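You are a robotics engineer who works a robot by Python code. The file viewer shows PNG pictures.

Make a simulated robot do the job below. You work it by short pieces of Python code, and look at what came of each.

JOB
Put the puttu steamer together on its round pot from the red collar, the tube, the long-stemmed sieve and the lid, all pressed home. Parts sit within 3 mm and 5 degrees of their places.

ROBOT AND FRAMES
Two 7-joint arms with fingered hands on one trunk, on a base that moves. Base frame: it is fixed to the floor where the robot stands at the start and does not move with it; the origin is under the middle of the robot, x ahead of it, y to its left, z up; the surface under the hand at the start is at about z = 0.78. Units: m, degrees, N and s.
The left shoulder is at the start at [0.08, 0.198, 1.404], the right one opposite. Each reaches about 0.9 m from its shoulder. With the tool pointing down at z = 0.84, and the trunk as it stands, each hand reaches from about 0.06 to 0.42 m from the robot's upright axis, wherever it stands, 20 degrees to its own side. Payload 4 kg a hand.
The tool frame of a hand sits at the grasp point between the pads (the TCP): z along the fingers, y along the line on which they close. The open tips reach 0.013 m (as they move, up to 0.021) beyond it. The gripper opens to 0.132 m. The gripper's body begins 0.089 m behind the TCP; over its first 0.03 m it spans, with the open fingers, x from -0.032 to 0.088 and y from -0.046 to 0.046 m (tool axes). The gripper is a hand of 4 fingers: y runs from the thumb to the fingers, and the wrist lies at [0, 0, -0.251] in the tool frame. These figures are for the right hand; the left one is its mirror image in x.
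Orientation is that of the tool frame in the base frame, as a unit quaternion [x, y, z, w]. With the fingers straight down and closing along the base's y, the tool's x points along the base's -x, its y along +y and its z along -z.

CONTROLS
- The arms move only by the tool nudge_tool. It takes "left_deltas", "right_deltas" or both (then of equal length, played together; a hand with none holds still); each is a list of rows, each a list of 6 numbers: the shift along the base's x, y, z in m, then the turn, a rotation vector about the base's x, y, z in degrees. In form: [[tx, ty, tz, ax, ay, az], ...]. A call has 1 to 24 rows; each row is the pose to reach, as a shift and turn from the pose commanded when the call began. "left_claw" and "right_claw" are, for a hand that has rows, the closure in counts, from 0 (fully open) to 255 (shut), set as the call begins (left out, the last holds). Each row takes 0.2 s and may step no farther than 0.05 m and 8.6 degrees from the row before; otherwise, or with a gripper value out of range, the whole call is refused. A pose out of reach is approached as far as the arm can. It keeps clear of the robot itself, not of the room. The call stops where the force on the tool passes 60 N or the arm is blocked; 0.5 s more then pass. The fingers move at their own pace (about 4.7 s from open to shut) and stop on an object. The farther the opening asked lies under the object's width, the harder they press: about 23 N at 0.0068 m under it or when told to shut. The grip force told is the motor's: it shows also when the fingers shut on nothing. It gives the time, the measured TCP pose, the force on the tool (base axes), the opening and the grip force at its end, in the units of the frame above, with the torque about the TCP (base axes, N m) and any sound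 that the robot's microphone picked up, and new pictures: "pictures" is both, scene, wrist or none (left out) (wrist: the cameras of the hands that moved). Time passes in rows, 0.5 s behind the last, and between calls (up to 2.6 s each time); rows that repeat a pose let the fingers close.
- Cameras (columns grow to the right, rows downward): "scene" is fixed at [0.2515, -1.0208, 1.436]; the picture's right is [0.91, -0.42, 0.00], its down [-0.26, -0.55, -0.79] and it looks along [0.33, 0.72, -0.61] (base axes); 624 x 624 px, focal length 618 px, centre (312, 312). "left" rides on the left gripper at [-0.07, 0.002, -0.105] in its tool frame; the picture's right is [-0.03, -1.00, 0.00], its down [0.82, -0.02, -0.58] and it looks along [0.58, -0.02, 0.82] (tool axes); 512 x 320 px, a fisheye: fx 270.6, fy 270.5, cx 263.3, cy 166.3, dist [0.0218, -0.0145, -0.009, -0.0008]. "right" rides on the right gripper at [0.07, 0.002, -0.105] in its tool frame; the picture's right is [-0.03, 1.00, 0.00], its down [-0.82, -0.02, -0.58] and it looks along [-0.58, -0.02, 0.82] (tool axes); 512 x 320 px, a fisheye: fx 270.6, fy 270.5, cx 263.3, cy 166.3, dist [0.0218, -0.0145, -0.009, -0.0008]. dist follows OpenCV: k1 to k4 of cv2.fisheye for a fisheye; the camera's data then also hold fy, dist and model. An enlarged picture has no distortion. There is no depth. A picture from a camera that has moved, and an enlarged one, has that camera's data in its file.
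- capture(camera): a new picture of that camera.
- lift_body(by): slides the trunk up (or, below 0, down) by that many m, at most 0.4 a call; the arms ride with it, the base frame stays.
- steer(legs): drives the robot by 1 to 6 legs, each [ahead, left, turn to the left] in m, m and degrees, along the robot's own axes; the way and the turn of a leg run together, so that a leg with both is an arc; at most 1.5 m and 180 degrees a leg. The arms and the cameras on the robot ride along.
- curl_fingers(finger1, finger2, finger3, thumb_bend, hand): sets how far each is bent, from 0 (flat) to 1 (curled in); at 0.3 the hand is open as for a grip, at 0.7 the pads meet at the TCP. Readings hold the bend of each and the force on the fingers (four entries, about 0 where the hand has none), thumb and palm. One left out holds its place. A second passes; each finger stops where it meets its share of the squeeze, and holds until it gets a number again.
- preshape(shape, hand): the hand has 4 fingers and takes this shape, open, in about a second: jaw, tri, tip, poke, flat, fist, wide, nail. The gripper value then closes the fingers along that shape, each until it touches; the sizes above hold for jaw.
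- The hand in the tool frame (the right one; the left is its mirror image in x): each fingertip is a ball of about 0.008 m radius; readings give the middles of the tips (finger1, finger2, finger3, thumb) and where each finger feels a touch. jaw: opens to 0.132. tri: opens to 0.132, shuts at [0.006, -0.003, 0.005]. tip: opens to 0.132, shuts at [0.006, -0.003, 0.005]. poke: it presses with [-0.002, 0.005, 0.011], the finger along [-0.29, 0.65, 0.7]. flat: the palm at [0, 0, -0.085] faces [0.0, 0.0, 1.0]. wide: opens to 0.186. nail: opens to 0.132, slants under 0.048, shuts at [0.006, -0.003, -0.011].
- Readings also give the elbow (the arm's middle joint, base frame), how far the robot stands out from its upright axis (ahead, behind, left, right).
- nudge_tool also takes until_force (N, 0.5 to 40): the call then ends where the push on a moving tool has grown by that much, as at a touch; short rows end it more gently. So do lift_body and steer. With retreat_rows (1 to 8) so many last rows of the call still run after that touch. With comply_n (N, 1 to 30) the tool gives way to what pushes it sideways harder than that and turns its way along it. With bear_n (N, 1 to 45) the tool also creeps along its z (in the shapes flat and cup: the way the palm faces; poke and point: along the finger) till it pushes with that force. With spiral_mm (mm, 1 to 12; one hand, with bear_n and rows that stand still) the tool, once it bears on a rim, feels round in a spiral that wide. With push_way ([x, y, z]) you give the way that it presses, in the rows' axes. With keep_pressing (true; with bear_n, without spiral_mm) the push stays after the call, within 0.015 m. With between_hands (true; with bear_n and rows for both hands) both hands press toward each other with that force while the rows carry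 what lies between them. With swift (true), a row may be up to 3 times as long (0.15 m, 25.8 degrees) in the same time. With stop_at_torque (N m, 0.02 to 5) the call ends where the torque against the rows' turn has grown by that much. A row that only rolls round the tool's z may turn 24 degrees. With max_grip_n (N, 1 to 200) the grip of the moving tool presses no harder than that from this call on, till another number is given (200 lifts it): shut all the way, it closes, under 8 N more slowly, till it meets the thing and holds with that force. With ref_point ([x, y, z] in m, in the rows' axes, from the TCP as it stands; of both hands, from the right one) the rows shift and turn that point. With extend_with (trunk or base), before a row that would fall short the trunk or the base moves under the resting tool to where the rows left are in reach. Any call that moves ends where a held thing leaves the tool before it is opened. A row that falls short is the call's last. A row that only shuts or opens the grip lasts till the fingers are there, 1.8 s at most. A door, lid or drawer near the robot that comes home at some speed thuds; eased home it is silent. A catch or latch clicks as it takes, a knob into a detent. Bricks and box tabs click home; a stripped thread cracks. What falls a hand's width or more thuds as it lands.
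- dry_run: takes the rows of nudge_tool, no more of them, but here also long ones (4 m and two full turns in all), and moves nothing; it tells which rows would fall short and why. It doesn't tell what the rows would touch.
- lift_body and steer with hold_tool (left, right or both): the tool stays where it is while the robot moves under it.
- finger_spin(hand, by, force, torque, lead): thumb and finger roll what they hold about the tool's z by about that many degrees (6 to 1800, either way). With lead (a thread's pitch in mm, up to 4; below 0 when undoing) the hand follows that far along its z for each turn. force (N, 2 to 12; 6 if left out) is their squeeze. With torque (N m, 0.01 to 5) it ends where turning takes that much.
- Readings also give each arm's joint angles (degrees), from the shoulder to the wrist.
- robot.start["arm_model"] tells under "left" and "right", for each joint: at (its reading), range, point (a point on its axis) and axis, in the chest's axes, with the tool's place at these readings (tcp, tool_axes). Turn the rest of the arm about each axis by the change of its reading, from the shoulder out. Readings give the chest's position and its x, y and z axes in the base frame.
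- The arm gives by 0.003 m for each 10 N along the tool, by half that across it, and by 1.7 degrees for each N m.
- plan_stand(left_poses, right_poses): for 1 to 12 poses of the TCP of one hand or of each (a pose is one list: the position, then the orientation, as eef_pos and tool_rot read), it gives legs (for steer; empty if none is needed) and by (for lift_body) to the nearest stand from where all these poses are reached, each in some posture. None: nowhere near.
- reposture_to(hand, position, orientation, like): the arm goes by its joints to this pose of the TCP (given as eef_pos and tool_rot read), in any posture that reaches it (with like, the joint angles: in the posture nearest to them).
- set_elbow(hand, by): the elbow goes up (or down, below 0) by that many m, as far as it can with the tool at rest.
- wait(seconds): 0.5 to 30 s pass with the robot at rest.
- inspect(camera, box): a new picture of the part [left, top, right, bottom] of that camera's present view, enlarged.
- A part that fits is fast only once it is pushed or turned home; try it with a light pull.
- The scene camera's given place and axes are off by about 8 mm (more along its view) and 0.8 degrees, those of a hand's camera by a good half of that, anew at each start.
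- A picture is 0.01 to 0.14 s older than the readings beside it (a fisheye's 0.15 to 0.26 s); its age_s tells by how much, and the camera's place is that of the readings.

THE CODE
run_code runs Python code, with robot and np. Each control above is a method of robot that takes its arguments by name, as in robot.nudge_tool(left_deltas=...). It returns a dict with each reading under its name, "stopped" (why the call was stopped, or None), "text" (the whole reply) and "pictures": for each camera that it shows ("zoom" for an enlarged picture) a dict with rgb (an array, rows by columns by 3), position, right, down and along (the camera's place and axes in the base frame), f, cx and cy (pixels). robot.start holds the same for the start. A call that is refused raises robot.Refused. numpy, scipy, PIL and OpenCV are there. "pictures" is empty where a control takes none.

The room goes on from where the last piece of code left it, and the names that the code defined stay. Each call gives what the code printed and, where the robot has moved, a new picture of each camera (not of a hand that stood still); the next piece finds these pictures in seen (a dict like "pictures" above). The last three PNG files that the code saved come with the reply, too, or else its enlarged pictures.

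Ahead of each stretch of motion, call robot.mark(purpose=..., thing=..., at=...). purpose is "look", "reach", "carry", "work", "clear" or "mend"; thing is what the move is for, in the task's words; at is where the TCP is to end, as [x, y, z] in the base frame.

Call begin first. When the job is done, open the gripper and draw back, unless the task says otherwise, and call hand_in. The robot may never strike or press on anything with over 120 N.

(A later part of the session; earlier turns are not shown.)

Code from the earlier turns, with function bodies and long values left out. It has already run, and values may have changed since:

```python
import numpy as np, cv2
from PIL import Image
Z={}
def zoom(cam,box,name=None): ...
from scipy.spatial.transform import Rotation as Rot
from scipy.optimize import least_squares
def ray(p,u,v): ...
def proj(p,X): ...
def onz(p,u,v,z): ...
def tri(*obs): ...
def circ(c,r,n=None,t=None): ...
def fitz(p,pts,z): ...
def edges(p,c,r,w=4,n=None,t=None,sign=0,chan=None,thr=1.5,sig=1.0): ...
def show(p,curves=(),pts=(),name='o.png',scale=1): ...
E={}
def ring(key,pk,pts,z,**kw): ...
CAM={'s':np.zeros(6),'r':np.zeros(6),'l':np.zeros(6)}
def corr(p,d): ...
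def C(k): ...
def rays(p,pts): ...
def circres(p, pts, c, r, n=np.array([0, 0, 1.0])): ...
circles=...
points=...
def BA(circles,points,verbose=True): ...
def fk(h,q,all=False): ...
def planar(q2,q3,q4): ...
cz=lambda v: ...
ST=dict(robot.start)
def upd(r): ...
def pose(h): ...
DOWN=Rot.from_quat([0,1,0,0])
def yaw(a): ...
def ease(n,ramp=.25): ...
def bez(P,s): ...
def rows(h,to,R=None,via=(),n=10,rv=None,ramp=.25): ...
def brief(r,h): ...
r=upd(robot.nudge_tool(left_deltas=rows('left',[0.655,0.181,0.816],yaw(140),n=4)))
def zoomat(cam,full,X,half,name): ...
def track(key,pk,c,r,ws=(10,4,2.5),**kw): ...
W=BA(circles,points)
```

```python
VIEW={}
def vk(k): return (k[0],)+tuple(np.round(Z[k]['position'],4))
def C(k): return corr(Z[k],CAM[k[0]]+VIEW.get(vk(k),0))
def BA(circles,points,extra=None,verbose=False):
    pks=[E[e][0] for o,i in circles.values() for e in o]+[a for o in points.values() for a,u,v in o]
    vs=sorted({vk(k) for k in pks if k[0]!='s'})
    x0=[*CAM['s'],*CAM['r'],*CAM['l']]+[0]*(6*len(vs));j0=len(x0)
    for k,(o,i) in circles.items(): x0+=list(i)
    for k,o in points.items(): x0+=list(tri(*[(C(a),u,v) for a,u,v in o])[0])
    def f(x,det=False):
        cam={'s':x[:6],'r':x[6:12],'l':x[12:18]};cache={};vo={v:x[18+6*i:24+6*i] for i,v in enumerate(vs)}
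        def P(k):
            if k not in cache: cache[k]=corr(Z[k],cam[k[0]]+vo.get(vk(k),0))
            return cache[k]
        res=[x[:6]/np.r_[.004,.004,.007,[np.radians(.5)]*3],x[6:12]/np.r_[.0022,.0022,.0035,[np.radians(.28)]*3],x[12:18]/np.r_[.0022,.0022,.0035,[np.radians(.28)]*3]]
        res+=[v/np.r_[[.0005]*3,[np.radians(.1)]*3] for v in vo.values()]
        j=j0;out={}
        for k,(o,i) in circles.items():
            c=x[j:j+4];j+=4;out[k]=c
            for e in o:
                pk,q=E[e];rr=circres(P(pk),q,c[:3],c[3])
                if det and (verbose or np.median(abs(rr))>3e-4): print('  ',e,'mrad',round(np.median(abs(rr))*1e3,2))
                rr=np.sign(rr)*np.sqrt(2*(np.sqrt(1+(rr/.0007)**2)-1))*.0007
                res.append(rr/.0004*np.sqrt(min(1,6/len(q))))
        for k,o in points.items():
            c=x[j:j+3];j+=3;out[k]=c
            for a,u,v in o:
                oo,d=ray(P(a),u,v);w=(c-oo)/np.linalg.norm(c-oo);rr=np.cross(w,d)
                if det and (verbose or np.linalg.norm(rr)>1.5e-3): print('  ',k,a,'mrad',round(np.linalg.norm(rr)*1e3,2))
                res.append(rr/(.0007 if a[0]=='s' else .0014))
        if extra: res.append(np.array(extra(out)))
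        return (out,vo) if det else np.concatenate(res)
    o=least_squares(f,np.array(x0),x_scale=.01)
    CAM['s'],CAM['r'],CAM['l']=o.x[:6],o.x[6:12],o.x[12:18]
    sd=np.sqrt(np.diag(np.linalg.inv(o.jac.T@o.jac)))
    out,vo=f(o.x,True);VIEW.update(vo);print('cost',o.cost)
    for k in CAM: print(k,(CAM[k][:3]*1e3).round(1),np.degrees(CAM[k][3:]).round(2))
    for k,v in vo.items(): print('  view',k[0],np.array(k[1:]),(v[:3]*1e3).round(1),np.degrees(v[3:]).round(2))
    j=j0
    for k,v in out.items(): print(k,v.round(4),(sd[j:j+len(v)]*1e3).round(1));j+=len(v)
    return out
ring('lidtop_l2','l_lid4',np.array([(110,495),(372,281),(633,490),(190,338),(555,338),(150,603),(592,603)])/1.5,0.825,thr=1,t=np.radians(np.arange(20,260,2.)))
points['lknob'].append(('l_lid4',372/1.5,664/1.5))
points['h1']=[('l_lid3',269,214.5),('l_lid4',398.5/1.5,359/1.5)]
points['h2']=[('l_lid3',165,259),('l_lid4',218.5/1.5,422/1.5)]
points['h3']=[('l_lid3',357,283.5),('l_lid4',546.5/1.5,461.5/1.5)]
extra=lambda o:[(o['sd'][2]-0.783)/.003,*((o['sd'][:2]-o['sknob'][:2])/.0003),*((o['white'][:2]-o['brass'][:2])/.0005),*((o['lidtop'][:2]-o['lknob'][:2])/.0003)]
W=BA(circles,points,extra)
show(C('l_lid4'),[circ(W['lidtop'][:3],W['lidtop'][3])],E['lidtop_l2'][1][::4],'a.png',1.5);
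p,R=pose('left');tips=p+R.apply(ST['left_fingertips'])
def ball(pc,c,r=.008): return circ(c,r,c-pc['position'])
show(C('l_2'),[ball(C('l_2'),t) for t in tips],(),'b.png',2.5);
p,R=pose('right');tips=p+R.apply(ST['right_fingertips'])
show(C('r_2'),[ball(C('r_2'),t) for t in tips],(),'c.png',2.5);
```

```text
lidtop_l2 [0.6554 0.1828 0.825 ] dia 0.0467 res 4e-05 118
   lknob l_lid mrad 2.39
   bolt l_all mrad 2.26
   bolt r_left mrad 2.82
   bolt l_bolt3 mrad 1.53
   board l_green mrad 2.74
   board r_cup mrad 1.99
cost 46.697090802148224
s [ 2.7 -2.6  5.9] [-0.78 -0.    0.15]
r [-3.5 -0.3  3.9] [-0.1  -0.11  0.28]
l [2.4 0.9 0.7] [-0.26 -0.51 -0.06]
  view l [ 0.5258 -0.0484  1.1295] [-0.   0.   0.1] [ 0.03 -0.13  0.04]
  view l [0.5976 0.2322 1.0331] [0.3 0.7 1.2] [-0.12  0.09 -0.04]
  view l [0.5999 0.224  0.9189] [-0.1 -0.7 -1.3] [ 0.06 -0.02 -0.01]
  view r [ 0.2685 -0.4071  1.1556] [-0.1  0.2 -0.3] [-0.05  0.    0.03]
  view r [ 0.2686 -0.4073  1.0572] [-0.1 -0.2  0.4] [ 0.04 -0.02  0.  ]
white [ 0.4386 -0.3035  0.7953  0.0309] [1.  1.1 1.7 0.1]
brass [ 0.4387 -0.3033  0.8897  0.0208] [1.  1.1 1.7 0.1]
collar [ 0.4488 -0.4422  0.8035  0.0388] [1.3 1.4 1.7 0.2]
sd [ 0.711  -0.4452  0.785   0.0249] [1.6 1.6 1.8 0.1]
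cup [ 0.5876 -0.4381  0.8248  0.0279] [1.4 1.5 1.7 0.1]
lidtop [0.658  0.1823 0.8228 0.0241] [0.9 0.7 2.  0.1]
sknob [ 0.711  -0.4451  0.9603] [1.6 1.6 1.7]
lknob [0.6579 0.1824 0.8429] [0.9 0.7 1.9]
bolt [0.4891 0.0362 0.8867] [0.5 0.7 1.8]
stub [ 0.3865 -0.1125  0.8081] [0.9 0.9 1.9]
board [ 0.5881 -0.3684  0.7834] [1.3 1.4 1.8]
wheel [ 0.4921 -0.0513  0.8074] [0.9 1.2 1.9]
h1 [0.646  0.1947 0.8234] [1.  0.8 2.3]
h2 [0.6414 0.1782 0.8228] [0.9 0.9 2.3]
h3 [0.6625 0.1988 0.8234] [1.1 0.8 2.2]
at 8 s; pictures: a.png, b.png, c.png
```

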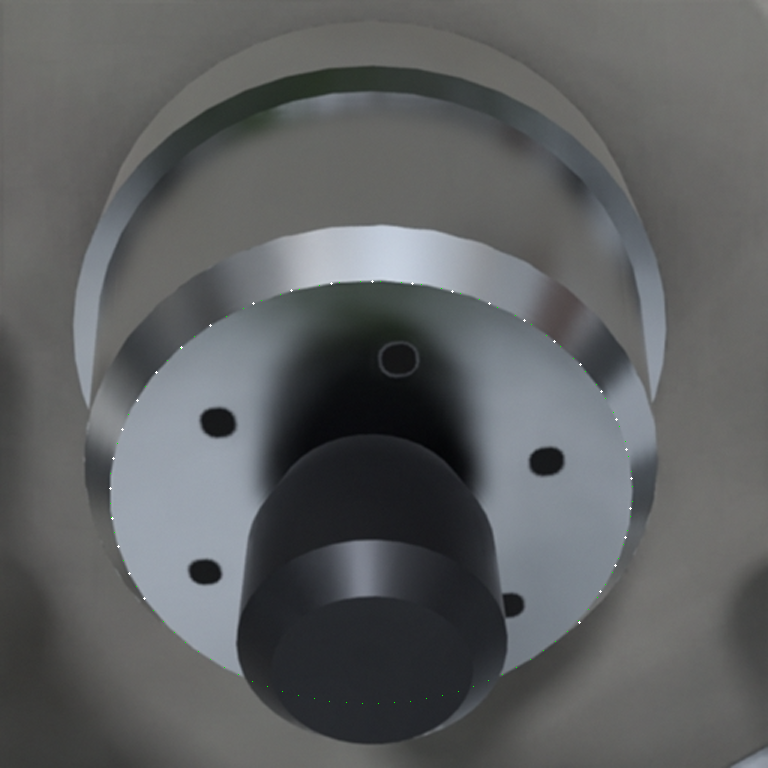

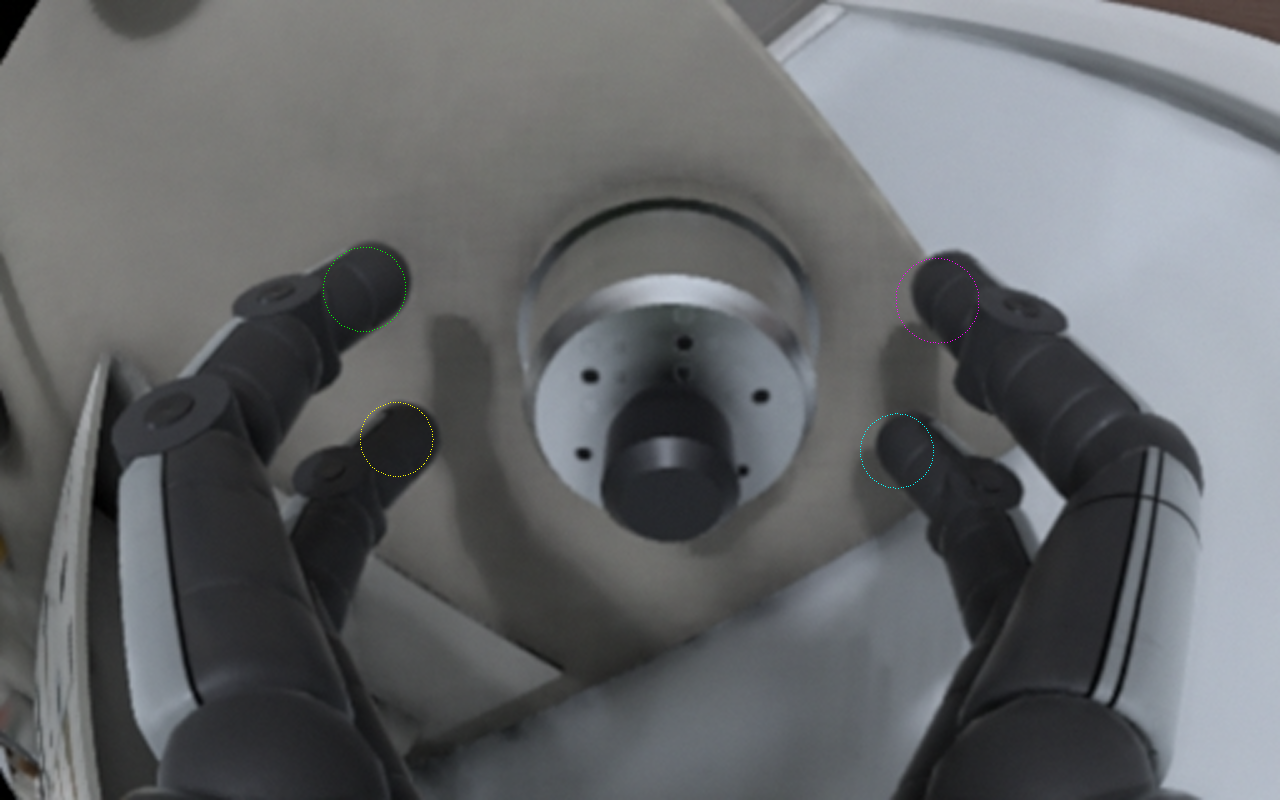

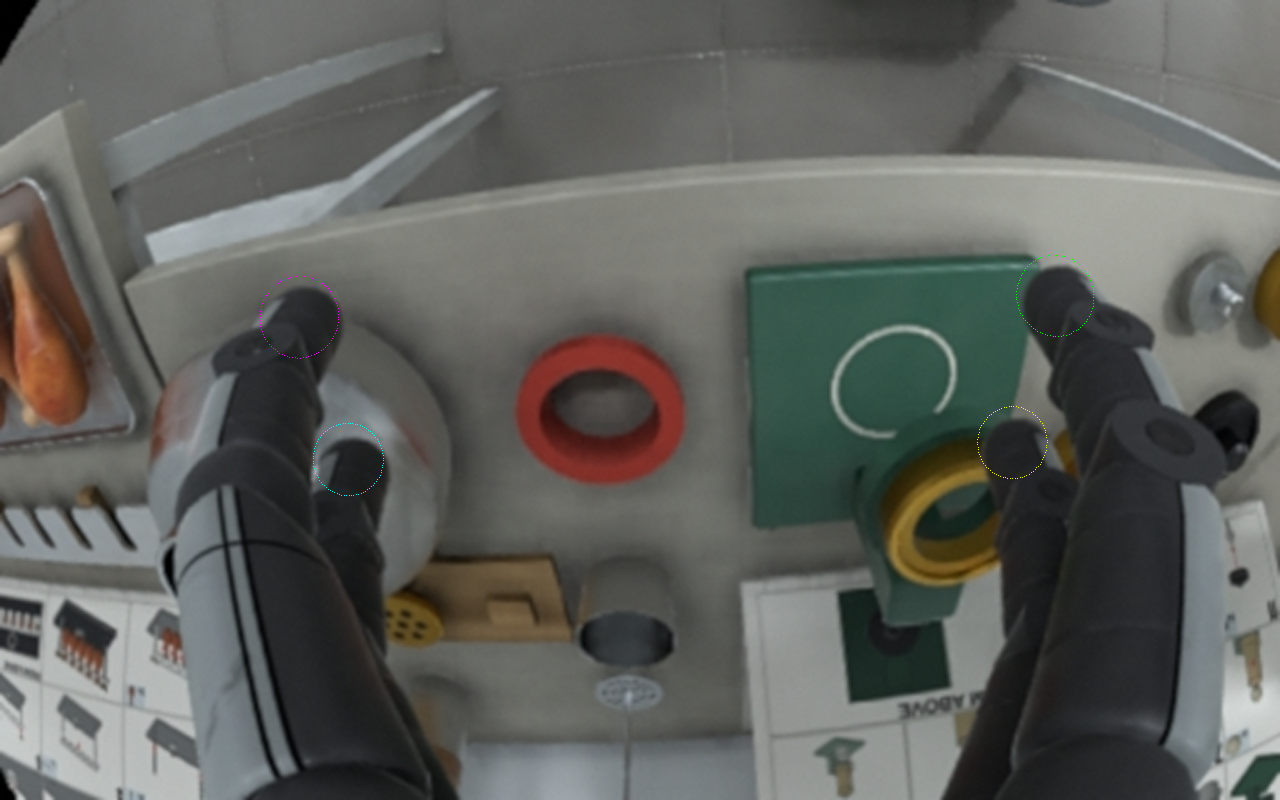

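```python
TIPOBS=[]
for h,k,px in (('left','l_2',[(370,283),(403,438),(910,447),(951,291)]),('right','r_2',[(1061,304),(1017,453),(353,472),(303,324)])):
    p,R=pose(h);T=np.array(ST[h+'_fingertips']);T=np.c_[np.sign(T[:,0])*.018,np.sign(T[:,1])*abs(T[:,1]).mean(),[.005]*4]
    TIPOBS.append((k,p+R.apply(T),np.array(px)/2.5))
def BA(circles,points,extra=None,verbose=False,sp=.0012,sr=.15):
    pks=[E[e][0] for o,i in circles.values() for e in o]+[a for o in points.values() for a,u,v in o]
    vs=sorted({vk(k) for k in pks if k[0]!='s'})
    x0=[*CAM['s'],*CAM['r'],*CAM['l']]+[0]*(6*len(vs));j0=len(x0)
    for k,(o,i) in circles.items(): x0+=list(i)
    for k,o in points.items(): x0+=list(tri(*[(C(a),u,v) for a,u,v in o])[0])
    def f(x,det=False):
        cam={'s':x[:6],'r':x[6:12],'l':x[12:18]};cache={};vo={v:x[18+6*i:24+6*i] for i,v in enumerate(vs)}
        def P(k):
            if k not in cache: cache[k]=corr(Z[k],cam[k[0]]+vo.get(vk(k),0))
            return cache[k]
        res=[x[:6]/np.r_[.004,.004,.007,[np.radians(.5)]*3],x[6:12]/np.r_[.0022,.0022,.0035,[np.radians(.28)]*3],x[12:18]/np.r_[.0022,.0022,.0035,[np.radians(.28)]*3]]
        res+=[v/np.r_[[sp]*3,[np.radians(sr)]*3] for v in vo.values()]
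        for k,X,px in TIPOBS:
            rr=proj(corr(Z[k],cam[k[0]]),X)-px
            if det and verbose: print(k,rr.ravel().round(1))
            res.append(rr.ravel()/1.3)
        j=j0;out={}
        for k,(o,i) in circles.items():
            c=x[j:j+4];j+=4;out[k]=c
            for e in o:
                pk,q=E[e];rr=circres(P(pk),q,c[:3],c[3])
                if det and (np.median(abs(rr))>3e-4): print('  ',e,'mrad',round(np.median(abs(rr))*1e3,2))
                rr=np.sign(rr)*np.sqrt(2*(np.sqrt(1+(rr/.0007)**2)-1))*.0007
                res.append(rr/.0004*np.sqrt(min(1,6/len(q))))
        for k,o in points.items():
            c=x[j:j+3];j+=3;out[k]=c
            for a,u,v in o:
                oo,d=ray(P(a),u,v);w=(c-oo)/np.linalg.norm(c-oo);rr=np.cross(w,d)
                if det and (np.linalg.norm(rr)>1.5e-3): print('  ',k,a,'mrad',round(np.linalg.norm(rr)*1e3,2))
                res.append(rr/(.0007 if a[0]=='s' else .0014))
        if extra: res.append(np.array(extra(out)))
        return (out,vo) if det else np.concatenate(res)
    o=least_squares(f,np.array(x0),x_scale=.01)
    CAM['s'],CAM['r'],CAM['l']=o.x[:6],o.x[6:12],o.x[12:18]
    sd=np.sqrt(np.diag(np.linalg.inv(o.jac.T@o.jac)))
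    out,vo=f(o.x,True);VIEW.update(vo);print('cost',o.cost)
    for k in CAM: print(k,(CAM[k][:3]*1e3).round(1),np.degrees(CAM[k][3:]).round(2))
    for k,v in vo.items(): print('  view',k[0],np.array(k[1:]),(v[:3]*1e3).round(1),np.degrees(v[3:]).round(2))
    j=j0
    for k,v in out.items(): print(k,v.round(4),(sd[j:j+len(v)]*1e3).round(1));j+=len(v)
    return out
W=BA(circles,points,extra,verbose=True)
def Cm(k): return corr(Z[k],CAM[k[0]])   # mount correction only: consistent with the pose reading
def fitr(p,pts,rad,z0):
    z=z0
    for i in range(4):
        c,r,e=fitz(p,pts,z);z=p['position'][2]+(z-p['position'][2])*rad/r
    return fitz(p,pts,z)[0]
c=fitr(Cm('l_lid4'),E['lidtop_l2'][1],W['lidtop'][3],.823);p,R=pose('left');print(c,'in tool',R.inv().apply(c-p))
```

```text
l_2 [-0.7 -0.6 -0.4 -0.5 -0.   0.1 -0.   1.2]
r_2 [-0.6  0.9 -0.4 -0.8 -0.4 -1.4  0.   0.3]
   lknob l_lid mrad 1.69
   bolt l_all mrad 1.81
   bolt r_left mrad 3.32
   board l_green mrad 2.88
   board r_cup mrad 1.85
cost 39.36611356821468
s [2.4 0.7 3. ] [-0.68 -0.01  0.17]
r [-4.6 -2.9  4.1] [-0.12 -0.1   0.36]
l [0.2 1.4 1.7] [-0.08 -0.51  0.09]
  view l [ 0.5258 -0.0484  1.1295] [1.  0.1 0.9] [ 0.02 -0.09 -0.  ]
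  view l [0.5976 0.2322 1.0331] [0.5 0.5 2.1] [-0.05  0.06  0.  ]
  view l [0.5999 0.224  0.9189] [ 0.3 -0.8 -2.2] [ 0.02 -0.04 -0.03]
  view r [ 0.2685 -0.4071  1.1556] [ 0.1  0.6 -1. ] [-0.08  0.03  0.05]
  view r [ 0.2686 -0.4073  1.0572] [ 0.2 -0.1  0.4] [-0.01  0.02  0.02]
white [ 0.4376 -0.3036  0.7933  0.031 ] [0.8 0.8 1.  0.1]
brass [ 0.4376 -0.3035  0.888   0.0208] [0.8 0.8 0.9 0.1]
collar [ 0.4478 -0.4429  0.8013  0.039 ] [1.  0.9 1.1 0.1]
sd [ 0.7108 -0.4462  0.7831  0.025 ] [1.5 1.1 1.3 0.1]
cup [ 0.587  -0.439   0.8229  0.028 ] [1.2 1.  1.1 0.1]
lidtop [0.6563 0.1814 0.8241 0.0238] [1.  0.9 1.4 0.2]
sknob [ 0.7108 -0.4462  0.9589] [1.5 1.1 1.1]
lknob [0.6563 0.1813 0.8438] [1.  0.9 1.2]
bolt [0.4886 0.0366 0.886 ] [0.8 0.9 1. ]
stub [ 0.3856 -0.1117  0.8063] [0.8 0.9 1.1]
board [ 0.5875 -0.3691  0.7817] [1.1 1.  1.2]
wheel [ 0.4911 -0.051   0.8062] [0.9 1.3 1.2]
h1 [0.6446 0.1936 0.8245] [1.1 0.9 1.8]
h2 [0.64   0.1773 0.8241] [1.  1.  1.8]
h3 [0.6609 0.1975 0.8246] [1.1 0.9 1.7]
[0.6577 0.18   0.8228] in tool [ 0.004  -0.0023 -0.0081]
at 8 s; pictures: none, as the robot has not moved
```

```python
robot.mark(purpose='reach',thing='lid',at=[0.6575,0.180,0.815])
d=np.array([0.0045,-0.0008,0,0,0,0])
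r=upd(robot.nudge_tool(left_deltas=[(d*s).tolist() for s in (.3,.7,1,1,1)],left_claw=255));brief(r,'left');print(r['text'][:1200])
```

```text
t 9.5 stopped None
  eef_pos [0.6576, 0.1801, 0.8152]
  tool_rot [0.94, -0.341, 0.002, 0.001]
  wrist_force [-0.2, -0.5, -0.2]
  wrist_torque [-0.02, -0.01, 0.0]
  finger_gap 0.0589
  finger_force 0.1
  finger forces [0.1, 0.0, 0.0, 0.0, 0.1, 0.0]
  fingertips [[-0.0177, 0.0354, 0.0055], [0.0178, 0.0342, 0.0055], [0.0176, -0.0353, 0.0063], [-0.0177, -0.0389, 0.0044]]
  joint angles [-1.6, 51.2, -9.5, 49.1, 144.5, 110.2, 16.2]
  tool z [ 0.0031 -0.0032 -1.    ] trunk [-0.716, 0.124] base [0.0011, -0.0003, -0.0]
clock: 9.5
left_eef_pos: [0.6576, 0.1801, 0.8152]
left_tool_rot: [0.94, -0.341, 0.002, 0.001]
left_wrist_force: [-0.2, -0.5, -0.2]
left_mean force: [-0.31, -0.23, 0.17]
left_wrist_torque: [-0.02, -0.01, 0.0]
left_finger_gap: 0.0589
left_finger_force: 0.1
left_shape: jaw
left_bend: [0.54, 0.54, 0.54, 0.51]
left_finger forces: [0.1, 0.0, 0.0, 0.0, 0.1, 0.0]
left_fingertips: [[-0.0177, 0.0354, 0.0055], [0.0178, 0.0342, 0.0055], [0.0176, -0.0353, 0.0063], [-0.0177, -0.0389, 0.0044]]
left_joint angles: [-1.6, 51.2, -9.5, 49.1, 144.5, 110.2, 16.2]
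left_elbow: [0.3483, 0.1873, 1.098]
right_eef_pos: [0.3385, -0.4083, 0.9499]
right_tool_rot: [0.0, 1.0, 0.002, -0.001]
right_wrist_force: [-0.5, 0.1, 0.0]
right_mean force: [-0.14, -0.06, -0.04]
right_wrist_torque: [-0.01, -0.02, -0.01]
right_finger_gap: 0.1316
right_finger_force: 0.1
right_shape: jaw
right_bend: [0.3, 0.3, 0.3, 0.3]
right_finger forces: [0.1, 0.1, 0.0, 0.1, 0.0, 0.0]
right_fingertips: [[0.0176, 0.074, 0.0054], [-0.0181, 0.0735, 0.0048], [-0.0183, -0.0736, 0.0048], [0.0171, -0.0739, 0.0049]]
right_joint angles: [39.4, -39.6, 88.8, 68.2, 108.2, 161.3, -21.2]
right_elbow: [0.1118, -0.2245, 1.0955]
left joints allow a turn about t
at 10 s; pictures: scene, left
```

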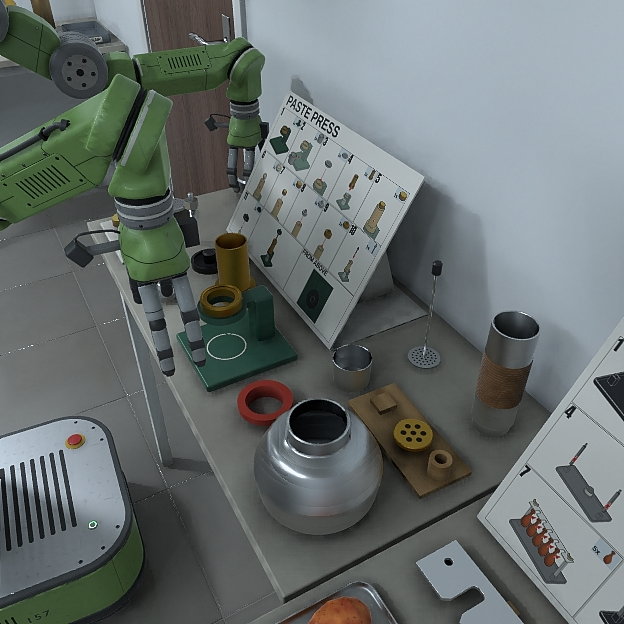

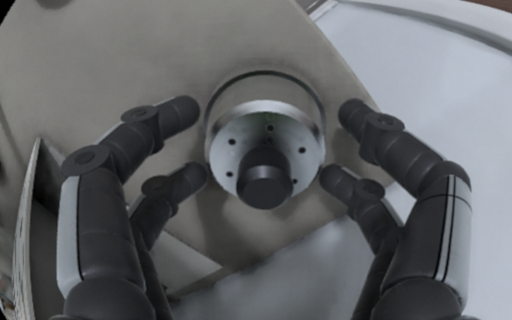

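```python
r=upd(robot.nudge_tool(left_deltas=[[0]*6],left_claw=255));brief(r,'left');print([l for l in r['text'].split('\n') if 'touch' in l or 'sound' in l])
```

```text
t 10.6 stopped None
  eef_pos [0.6576, 0.18, 0.815]
  tool_rot [0.94, -0.341, 0.001, 0.0]
  wrist_force [-0.4, 0.2, 0.4]
  wrist_torque [0.0, 0.01, -0.01]
  finger_gap 0.0412
  finger_force 23.3
  finger forces [21.6, 18.2, 20.8, 0.0, 18.0, 0.0]
  fingertips [[-0.0179, 0.0274, 0.0048], [0.0177, 0.0248, 0.0047], [0.018, -0.0274, 0.0053], [-0.0186, -0.0289, 0.0047]]
  joint angles [-1.6, 51.2, -9.5, 49.0, 144.5, 110.1, 16.2]
  tool z [ 0.0019 -0.0007 -1.    ] trunk [-0.716, 0.124] base [0.0011, -0.0003, -0.0]
['left_touch: [[-0.0163, 0.0225, 0.0044], [0.0144, 0.0223, 0.0056], [0.0161, -0.0223, 0.0049], [-0.0157, -0.0247, 0.0052]]']
at 11 s; pictures: scene, left
```

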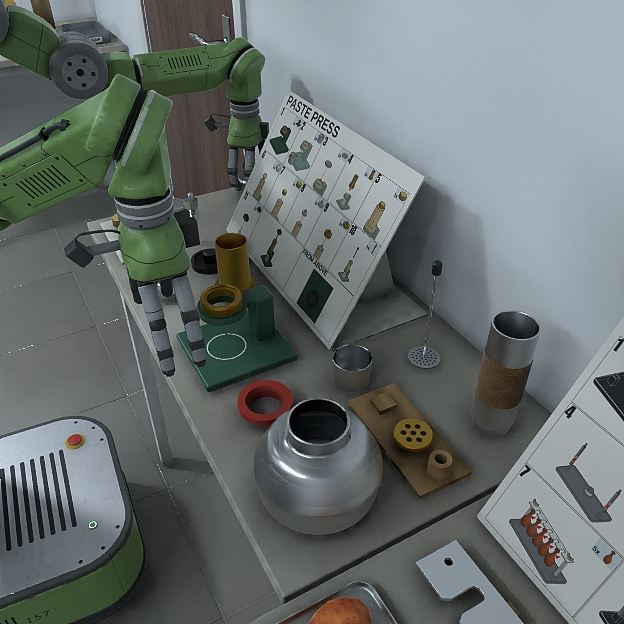

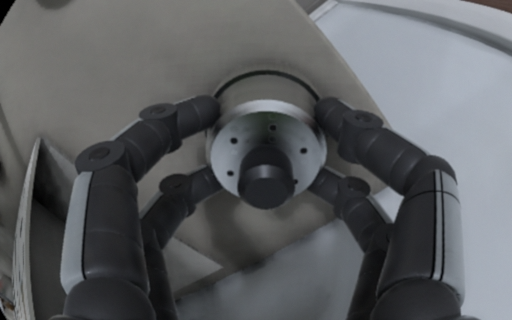

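```python
zoom('left',[195,65,345,215],'l_lid5');LIDPOSE0=pose('left')
def toolcam(k,p,R):
    q=dict(Cm(k));q['position']=R.inv().apply(q['position']-p)
    for a in ('right','down','along'): q[a]=R.inv().apply(q[a])
    return q
tc=toolcam('l_2',np.array([0.6531,0.1808,0.8147]),Rot.from_quat([0.94,-0.341,0.001,0]))
for nm,(u,v) in dict(mid=(68,163),midout=(46,175),dist=(112,118),distout=(94,124)).items():
    o,d=ray(tc,u,v);print(nm,o+d*(-0.028-o[0])/d[0])
print('plate',[onz(C('s_green'),u,v,.792) for u,v in [(176,545),(588,392)]])
for z in (0.898,0.90,0.902,0.904):
    c,rr,_=fitz(C('s_neck'),E['neck_in_s'][1],z)
    print('neck',c,rr,circres(C('r_pot'),[(199,333),(230,346),(255,366),(272,389)],c,rr))
pc=np.array([0.4595,-0.593])
prof=[(0.78,.070),(0.79,.079),(0.82,.081),(0.84,.079),(0.86,.065),(0.88,.040)]
cv=[circ([*pc,z],rr) for z,rr in prof]
show(C('s_pot'),cv,(),'a.png',1.3);show(C('r_pot'),cv,(),'b.png',1.5)
# hand camera box as seen at the start
tc=toolcam('s_0',np.array([0.3376,-0.4086,1.0501]),DOWN)
for u,v in [(39,163),(52,152),(70,173),(56,184),(170,135),(187,165)]:
    o,d=ray(tc,u,v);print('cam box',o+d*(-0.0-o[1])/d[1])
```

```text
mid [-0.028   0.0571 -0.0504]
midout [-0.028   0.062  -0.0565]
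dist [-0.028   0.0565 -0.0211]
distout [-0.028   0.0622 -0.0255]
plate [array([ 0.3841, -0.378 ,  0.792 ]), array([ 0.5301, -0.3674,  0.792 ])]
neck [ 0.4613 -0.588   0.898 ] 0.033295591788828884 [-0.0111 -0.0129 -0.0163 -0.0199]
neck [ 0.4605 -0.5896  0.9   ] 0.03317126323141783 [-0.0074 -0.0079 -0.0102 -0.0131]
neck [ 0.4597 -0.5912  0.902 ] 0.03304693467436487 [-0.0034 -0.0026 -0.004  -0.0061]
neck [ 0.459  -0.5928  0.904 ] 0.03292260611766647 [0.001  0.0029 0.0024 0.0009]
cam box [ 0.0881  0.     -0.1302]
cam box [ 0.0741  0.     -0.1387]
cam box [ 0.0631  0.     -0.1147]
cam box [ 0.0785  0.     -0.1061]
cam box [-0.0401  0.     -0.1356]
cam box [-0.0533  0.     -0.1003]
at 11 s; pictures: a.png, b.png
```

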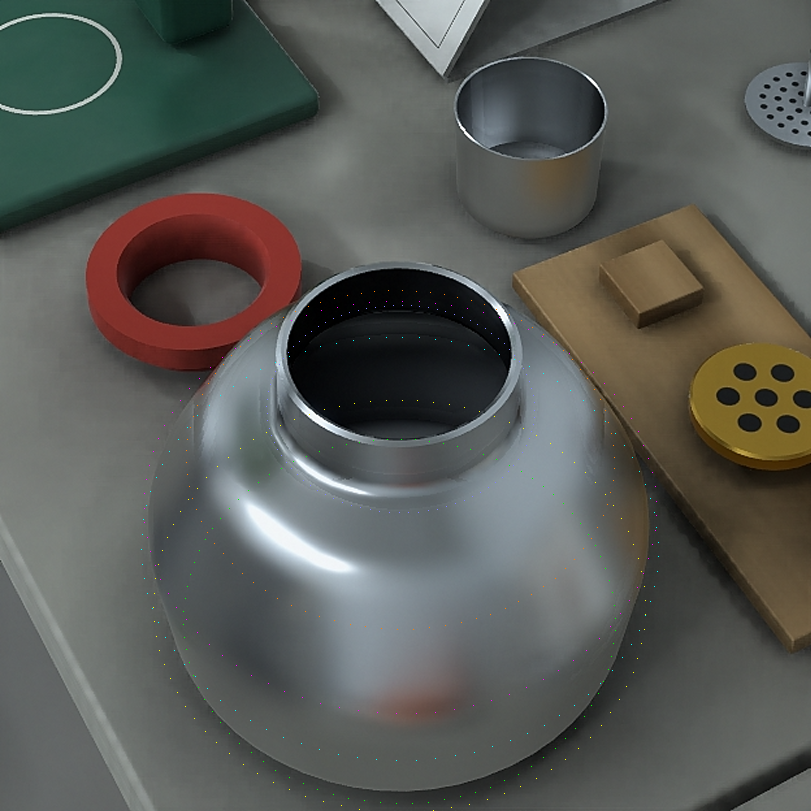

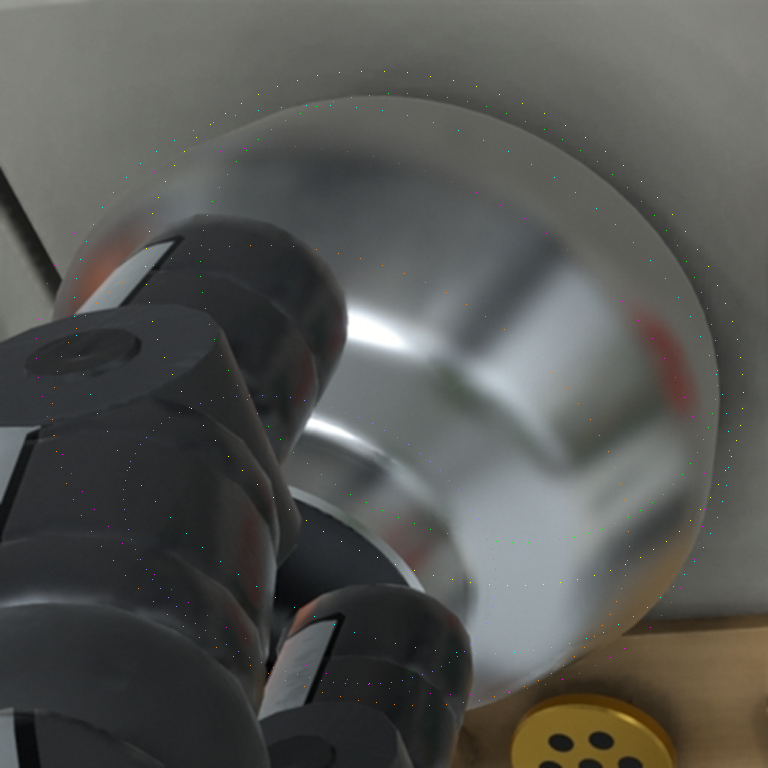

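```python
robot.mark(purpose='carry',thing='lid',at=[0.42,0.18,1.06])
r=upd(robot.lift_body(by=0.12));brief(r,'left')
LR=rows('left',[0.42,0.18,1.06],yaw(140),n=10)
RR=rows('right',[0.448,-0.443,0.945],yaw(-55),via=[[0.43,-0.44,1.04]],n=10)
t=robot.dry_run(left_deltas=LR,right_deltas=RR)['text'];print(t)
if 'every row is in reach' in t and r['stopped'] is None:
    robot.mark(purpose='reach',thing='red collar',at=[0.448,-0.443,0.945])
    r=upd(robot.nudge_tool(left_deltas=LR,right_deltas=RR,right_claw=75));brief(r,'left');brief(r,'right');print(r['stands out'])
```

```text
t 12.6 stopped None
  eef_pos [0.6585, 0.1811, 0.9353]
  tool_rot [0.94, -0.341, 0.002, 0.001]
  wrist_force [-0.8, 0.2, -0.7]
  wrist_torque [0.0, 0.0, 0.0]
  finger_gap 0.0412
  finger_force 23.2
  finger forces [22.2, 18.9, 21.1, 0.0, 18.9, 0.0]
  fingertips [[-0.0179, 0.0274, 0.0048], [0.0177, 0.0248, 0.0047], [0.018, -0.0274, 0.0053], [-0.0199, -0.0289, 0.0047]]
  joint angles [-1.5, 50.5, -7.8, 48.0, 144.6, 109.9, 16.2]
  tool z [ 0.0031 -0.0032 -1.    ] trunk [-0.836, 0.004] base [0.0011, -0.0003, -0.0]
max step 0.0359 0.04
max step 0.024 7.33
every row is in reach
left fingertips at the last pose, as now bent (base frame): [[0.389, 0.171, 1.054], [0.418, 0.149, 1.055], [0.451, 0.189, 1.055], [0.423, 0.214, 1.056]]
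right fingertips at the last pose, as now bent (base frame): [[0.497, -0.386, 0.94], [0.518, -0.415, 0.941], [0.396, -0.5, 0.941], [0.376, -0.471, 0.941]]
t 15.8 stopped None
  eef_pos [0.4181, 0.1802, 1.0585]
  tool_rot [0.94, -0.34, 0.001, -0.001]
  wrist_force [0.8, 0.1, 0.2]
  wrist_torque [-0.03, 0.02, -0.01]
  finger_gap 0.0412
  finger_force 23.0
  finger forces [22.6, 18.9, 21.6, 0.0, 19.0, 0.1]
  fingertips [[-0.0179, 0.0274, 0.0048], [0.0177, 0.0248, 0.0047], [0.018, -0.0262, 0.0038], [-0.0199, -0.0289, 0.0047]]
  joint angles [-2.9, -33.7, 79.1, 73.1, 104.7, 165.0, -22.1]
  tool z [ 0.0026  0.0012 -1.    ] trunk [-0.836, 0.004] base [0.0011, -0.0003, -0.0]
t 15.8 stopped None
  eef_pos [0.446, -0.4421, 0.9442]
  tool_rot [0.461, 0.887, 0.0, -0.001]
  wrist_force [0.0, 0.5, -0.2]
  wrist_torque [0.02, 0.02, 0.01]
  finger_gap 0.0913
  finger_force 0.0
  finger forces [0.0, 0.0, 0.0, 0.1, 0.0, 0.1]
  fingertips [[0.0181, 0.0542, 0.0048], [-0.0184, 0.0548, 0.0052], [-0.018, -0.0546, 0.0052], [0.0181, -0.0554, 0.0046]]
  joint angles [33.9, -0.2, 40.0, 64.9, 131.5, 132.2, 62.4]
  tool z [-0.0018  0.0009 -1.    ] trunk [-0.836, 0.004] base [0.0011, -0.0003, -0.0]
[0.522, 0.275, 0.275, 0.509]
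at 16 s; pictures: scene, right, left
```

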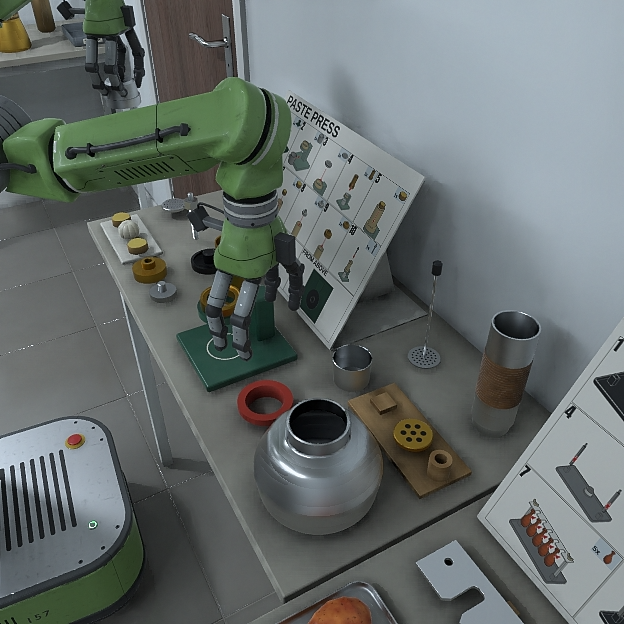

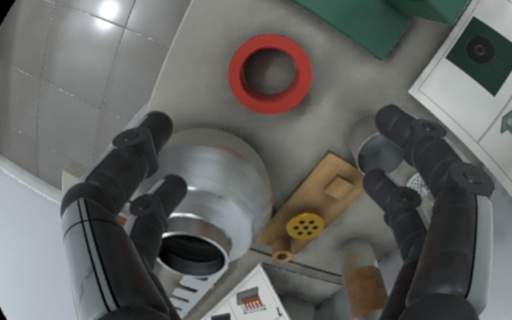

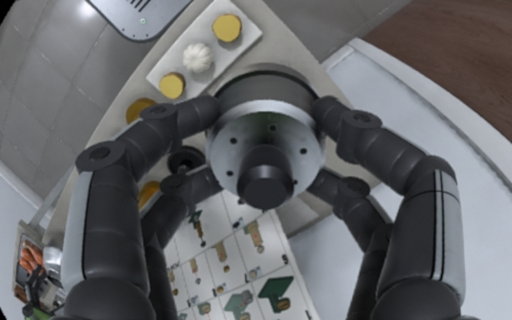

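```python
Z['r_3']=seen['right'];Z['l_3']=seen['left'];Z['s_3']=seen['scene']
print('skirting',onz(C('r_3'),5,172,0),onz(C('r_3'),58,208,0))
print('legs',onz(C('r_2'),490/2.5,95/2.5,0),onz(C('r_2'),437/2.5,40/2.5,0),onz(C('r_2'),1025/2.5,68/2.5,0))
zoomat('right','r_3',W['collar'][:3],52,'r_collar3');track('collar_r3','r_collar3',W['collar'][:3],W['collar'][3],chan=[1,0,0],thr=.5,sign=-1)
zoom('right',[145,205,240,300],'r_neck3')
zoom('right',[255,140,385,310],'r_wood3');
```

```text
skirting [-0.7044 -2.0598  0.    ] [-0.173  -2.0696  0.    ]
legs [ 0.4028 -0.6686  0.    ] [ 0.305  -0.7428  0.    ] [0.3428 0.1859 0.    ]
collar_r3 [ 0.448  -0.4436  0.8013] dia 0.078 res 4e-05 166
at 16 s; pictures: 057_zoom.png, 058_zoom.png, 059_zoom.png
```

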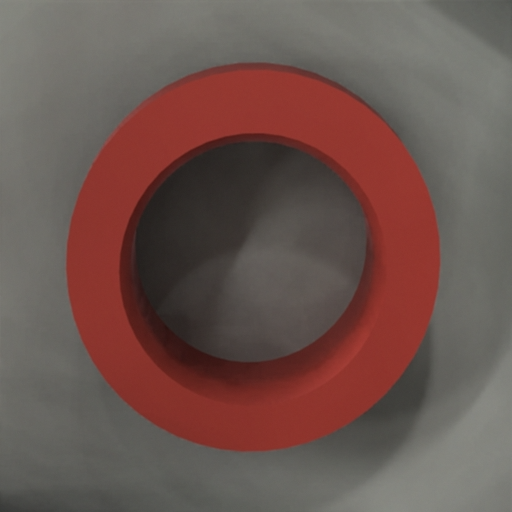

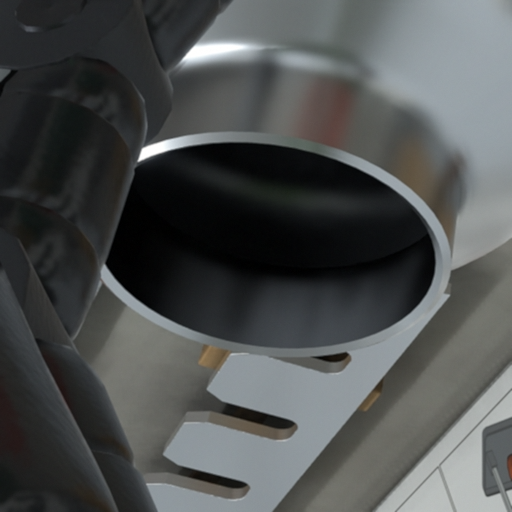

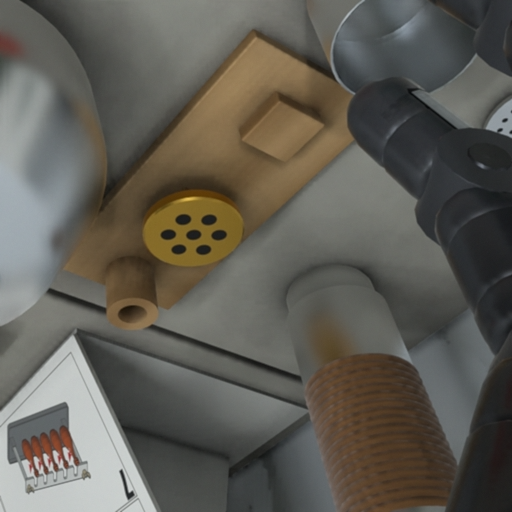

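```python
ring('neck_in_r3','r_neck3',[(140,163),(240,141),(350,168),(435,258),(400,320),(300,348),(200,332),(110,275)],0.902,sign=1,thr=6)
circles['collar'][0].append('collar_r3')
circles['neck']=(['neck_in_s','neck_in_r3'],[0.459,-0.592,0.903,0.033])
points['ydisc']=[('r_wood3',193.5,234.5),('s_tube',113.5,573.5),('r_all',263.5,242)]
W=BA(circles,points,extra)
robot.mark(purpose='reach',thing='red collar',at=[0.448,-0.443,0.945])
r=upd(robot.steer(legs=[[0.075,-0.32,0]],hold_tool='right'));brief(r,'left');brief(r,'right')
```

```text
neck_in_r3 [ 0.4662 -0.6002  0.902 ] dia 0.0689 res 0.0 144
   lknob l_lid mrad 1.7
   bolt l_all mrad 1.8
   bolt r_left mrad 3.25
   board l_green mrad 2.89
   board r_cup mrad 1.89
cost 43.28143177839005
s [2.5 0.8 2.8] [-0.69 -0.    0.17]
r [-4.6 -2.9  4. ] [-0.1  -0.1   0.33]
l [0.2 1.4 1.8] [-0.07 -0.51  0.1 ]
  view l [ 0.5258 -0.0484  1.1295] [1.  0.1 0.9] [ 0.03 -0.09  0.  ]
  view l [0.5976 0.2322 1.0331] [0.5 0.5 2.1] [-0.05  0.06  0.  ]
  view l [0.5999 0.224  0.9189] [ 0.3 -0.8 -2.2] [ 0.02 -0.04 -0.03]
  view r [ 0.2685 -0.4071  1.1556] [ 0.1  0.6 -1.1] [-0.1  -0.    0.09]
  view r [ 0.2686 -0.4073  1.0572] [ 0.  -0.   0.4] [-0.01  0.01  0.04]
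  view r [ 0.4075 -0.3851  1.0509] [ 0.1 -0.2 -0.1] [ 0.03  0.04 -0.08]
white [ 0.4376 -0.3038  0.7932  0.031 ] [0.7 0.7 1.  0.1]
brass [ 0.4377 -0.3036  0.888   0.0209] [0.7 0.7 0.9 0.1]
collar [ 0.4478 -0.4431  0.8012  0.039 ] [0.8 0.8 1.  0.1]
sd [ 0.7107 -0.4465  0.7832  0.025 ] [1.3 1.  1.2 0.1]
cup [ 0.587  -0.4392  0.8229  0.028 ] [1.  0.8 1.  0.1]
lidtop [0.6564 0.1813 0.824  0.0238] [1.  0.9 1.3 0.2]
neck [ 0.459  -0.5929  0.9039  0.0329] [1.  1.1 0.9 0.2]
sknob [ 0.7107 -0.4464  0.959 ] [1.3 1.  1. ]
lknob [0.6564 0.1813 0.8436] [0.9 0.8 1.2]
bolt [0.4886 0.0365 0.886 ] [0.7 0.9 1. ]
stub [ 0.3856 -0.1118  0.8062] [0.8 0.9 1.1]
board [ 0.5875 -0.3693  0.7816] [1.  0.9 1.2]
wheel [ 0.4911 -0.0511  0.8062] [0.9 1.3 1.2]
h1 [0.6446 0.1935 0.8244] [1.1 0.9 1.8]
h2 [0.64   0.1773 0.8239] [1.  1.  1.8]
h3 [0.661  0.1975 0.8244] [1.1 0.9 1.7]
ydisc [ 0.6023 -0.5834  0.8025] [1.3 1.2 1.2]
t 20.0 stopped stopped in leg 1: the held thing left the tool; the commanded pose is now the measured one
  eef_pos [0.4402, 0.0873, 1.0595]
  tool_rot [0.94, -0.34, 0.001, 0.0]
  wrist_force [-0.8, 0.2, -0.1]
  wrist_torque [0.03, 0.0, 0.0]
  finger_gap 0.0005
  finger_force 22.6
  finger forces [0.0, 0.0, 0.0, 0.0, 0.0, 0.0]
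  fingertips [[-0.0178, 0.0037, 0.0042], [0.0185, 0.0038, 0.0047], [0.0176, -0.006, 0.0048], [-0.018, -0.005, 0.0039]]
  joint angles [-2.9, -33.7, 79.3, 72.9, 104.7, 165.0, -22.2]
  tool z [ 0.0019 -0.0007 -1.    ] trunk [-0.838, 0.002] base [0.0231, -0.0951, -0.1]
t 20.0 stopped stopped in leg 1: the held thing left the tool; the commanded pose is now the measured one
  eef_pos [0.4449, -0.4405, 0.9451]
  tool_rot [0.46, 0.888, -0.001, 0.0]
  wrist_force [0.1, -0.7, 0.0]
  wrist_torque [-0.01, 0.02, 0.0]
  finger_gap 0.0913
  finger_force 0.1
  finger forces [0.1, 0.1, 0.0, 0.0, 0.0, 0.0]
  fingertips [[0.0181, 0.0542, 0.0048], [-0.0184, 0.0548, 0.0052], [-0.018, -0.0546, 0.0052], [0.0181, -0.0554, 0.0046]]
  joint angles [23.5, -14.6, 44.3, 78.2, 127.5, 137.8, 68.9]
  tool z [-0.0009 -0.0018 -1.    ] trunk [-0.838, 0.002] base [0.0231, -0.0951, -0.1]
at 20 s; pictures: scene, left
```

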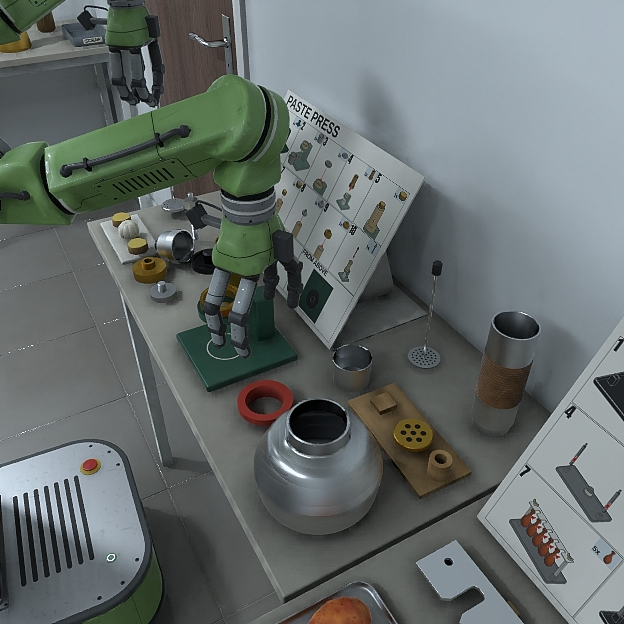

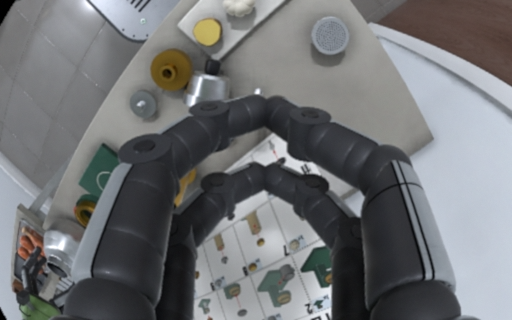

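```python
print(r['text'])
Z['l_4']=seen['left'];Z['s_4']=seen['scene']
zoom('scene',[100,185,225,310],'s_fall')
zoom('left',[120,0,290,130],'l_fall')
a=cv2.resize(Z['l_3']['rgb'][50:230,170:360],None,fx=4,fy=4,interpolation=cv2.INTER_CUBIC)
Image.fromarray(a).save('a.png');Image.fromarray(Z['s_fall']['rgb']).save('b.png');Image.fromarray(Z['l_fall']['rgb']).save('c.png')
```

```text
clock: 20.0
left_eef_pos: [0.4402, 0.0873, 1.0595]
left_tool_rot: [0.94, -0.34, 0.001, 0.0]
left_wrist_force: [-0.8, 0.2, -0.1]
left_wrist_torque: [0.03, 0.0, 0.0]
left_finger_gap: 0.0005
left_finger_force: 22.6
left_shape: jaw
left_bend: [0.72, 0.72, 0.71, 0.71]
left_finger forces: [0.0, 0.0, 0.0, 0.0, 0.0, 0.0]
left_fingertips: [[-0.0178, 0.0037, 0.0042], [0.0185, 0.0038, 0.0047], [0.0176, -0.006, 0.0048], [-0.018, -0.005, 0.0039]]
left_joint angles: [-2.9, -33.7, 79.3, 72.9, 104.7, 165.0, -22.2]
left_elbow: [0.1536, 0.1027, 1.1978]
right_eef_pos: [0.4449, -0.4405, 0.9451]
right_tool_rot: [0.46, 0.888, -0.001, 0.0]
right_wrist_force: [0.1, -0.7, 0.0]
right_wrist_torque: [-0.01, 0.02, 0.0]
right_finger_gap: 0.0913
right_finger_force: 0.1
right_shape: jaw
right_bend: [0.42, 0.42, 0.42, 0.43]
right_finger forces: [0.1, 0.1, 0.0, 0.0, 0.0, 0.0]
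right_fingertips: [[0.0181, 0.0542, 0.0048], [-0.0184, 0.0548, 0.0052], [-0.018, -0.0546, 0.0052], [0.0181, -0.0554, 0.0046]]
right_joint angles: [23.5, -14.6, 44.3, 78.2, 127.5, 137.8, 68.9]
right_elbow: [0.1645, -0.3191, 1.14]
trunk travel left (down, up): [-0.838, 0.002]
robot x, y, heading: [0.0231, -0.0951, -0.1]
stands out: [0.5, 0.275, 0.275, 0.412]
chest position: [0.0235, -0.0945, 1.4294]
chest axes: [[1.0, 0.0002, -0.0012], [-0.0002, 1.0, -0.0006], [0.0012, 0.0006, 1.0]]
heard: thud
stopped in leg 1: the held thing left the tool; the commanded pose is now the measured one
at 20 s; pictures: a.png, b.png, c.png
```

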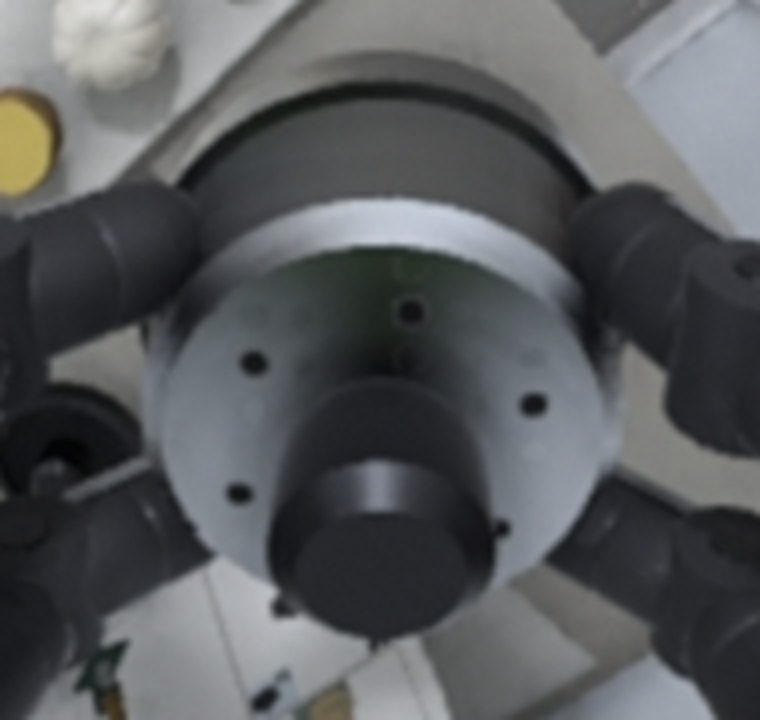

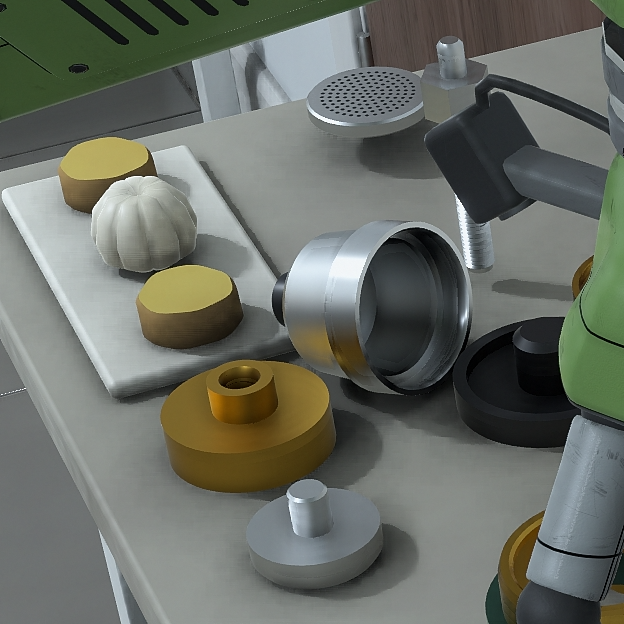

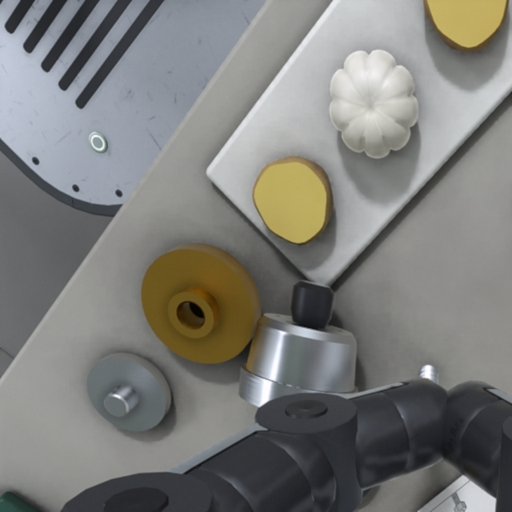

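```python
print('bolt now',proj(C('s_fall'),W['bolt']),'seen (450,41); stub',proj(C('s_fall'),W['stub']),'seen (307,489)')
robot.mark(purpose='reach',thing='red collar',at=[0.448,-0.443,0.945])
r=upd(robot.steer(legs=[[0.131,-0.164,-10]],hold_tool='right'));brief(r,'left');brief(r,'right');print(r['chest position'])
```

```text
bolt now [[449.744   43.9841]] seen (450,41); stub [[310.3201 488.9387]] seen (307,489)
t 25.5 stopped None
  eef_pos [0.5815, -0.167, 1.0602]
  tool_rot [0.906, -0.422, 0.0, -0.001]
  wrist_force [0.8, 0.8, -0.5]
  wrist_torque [0.0, 0.0, 0.01]
  finger_gap 0.0135
  finger_force 20.7
  finger forces [0.0, 0.0, 0.0, 0.0, 0.0, 0.0]
  fingertips [[-0.0178, 0.0004, 0.0013], [0.0174, 0.0046, 0.0013], [0.0175, -0.0069, 0.0007], [-0.018, -0.0109, 0.0013]]
  joint angles [-2.9, -33.5, 79.2, 72.8, 104.7, 165.0, -22.2]
  tool z [ 0.0008  0.0018 -1.    ] trunk [-0.838, 0.002] base [0.1358, -0.2739, -10.0]
t 25.5 stopped None
  eef_pos [0.4459, -0.446, 0.9463]
  tool_rot [0.464, 0.886, -0.003, -0.002]
  wrist_force [0.2, 0.1, 0.8]
  wrist_torque [0.0, 0.02, 0.01]
  finger_gap 0.0913
  finger_force 0.0
  finger forces [0.0, 0.0, 0.1, 0.0, 0.0, 0.0]
  fingertips [[0.0181, 0.0542, 0.0048], [-0.0184, 0.0548, 0.0052], [-0.018, -0.0546, 0.0052], [0.0181, -0.0554, 0.0046]]
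  joint angles [-17.9, -33.0, 41.1, 102.1, 123.5, 143.0, 96.8]
  tool z [-0.0063 -0.0035 -1.    ] trunk [-0.838, 0.002] base [0.1358, -0.2739, -10.0]
[0.1398, -0.2724, 1.4283]
at 26 s; pictures: scene, right, left
```

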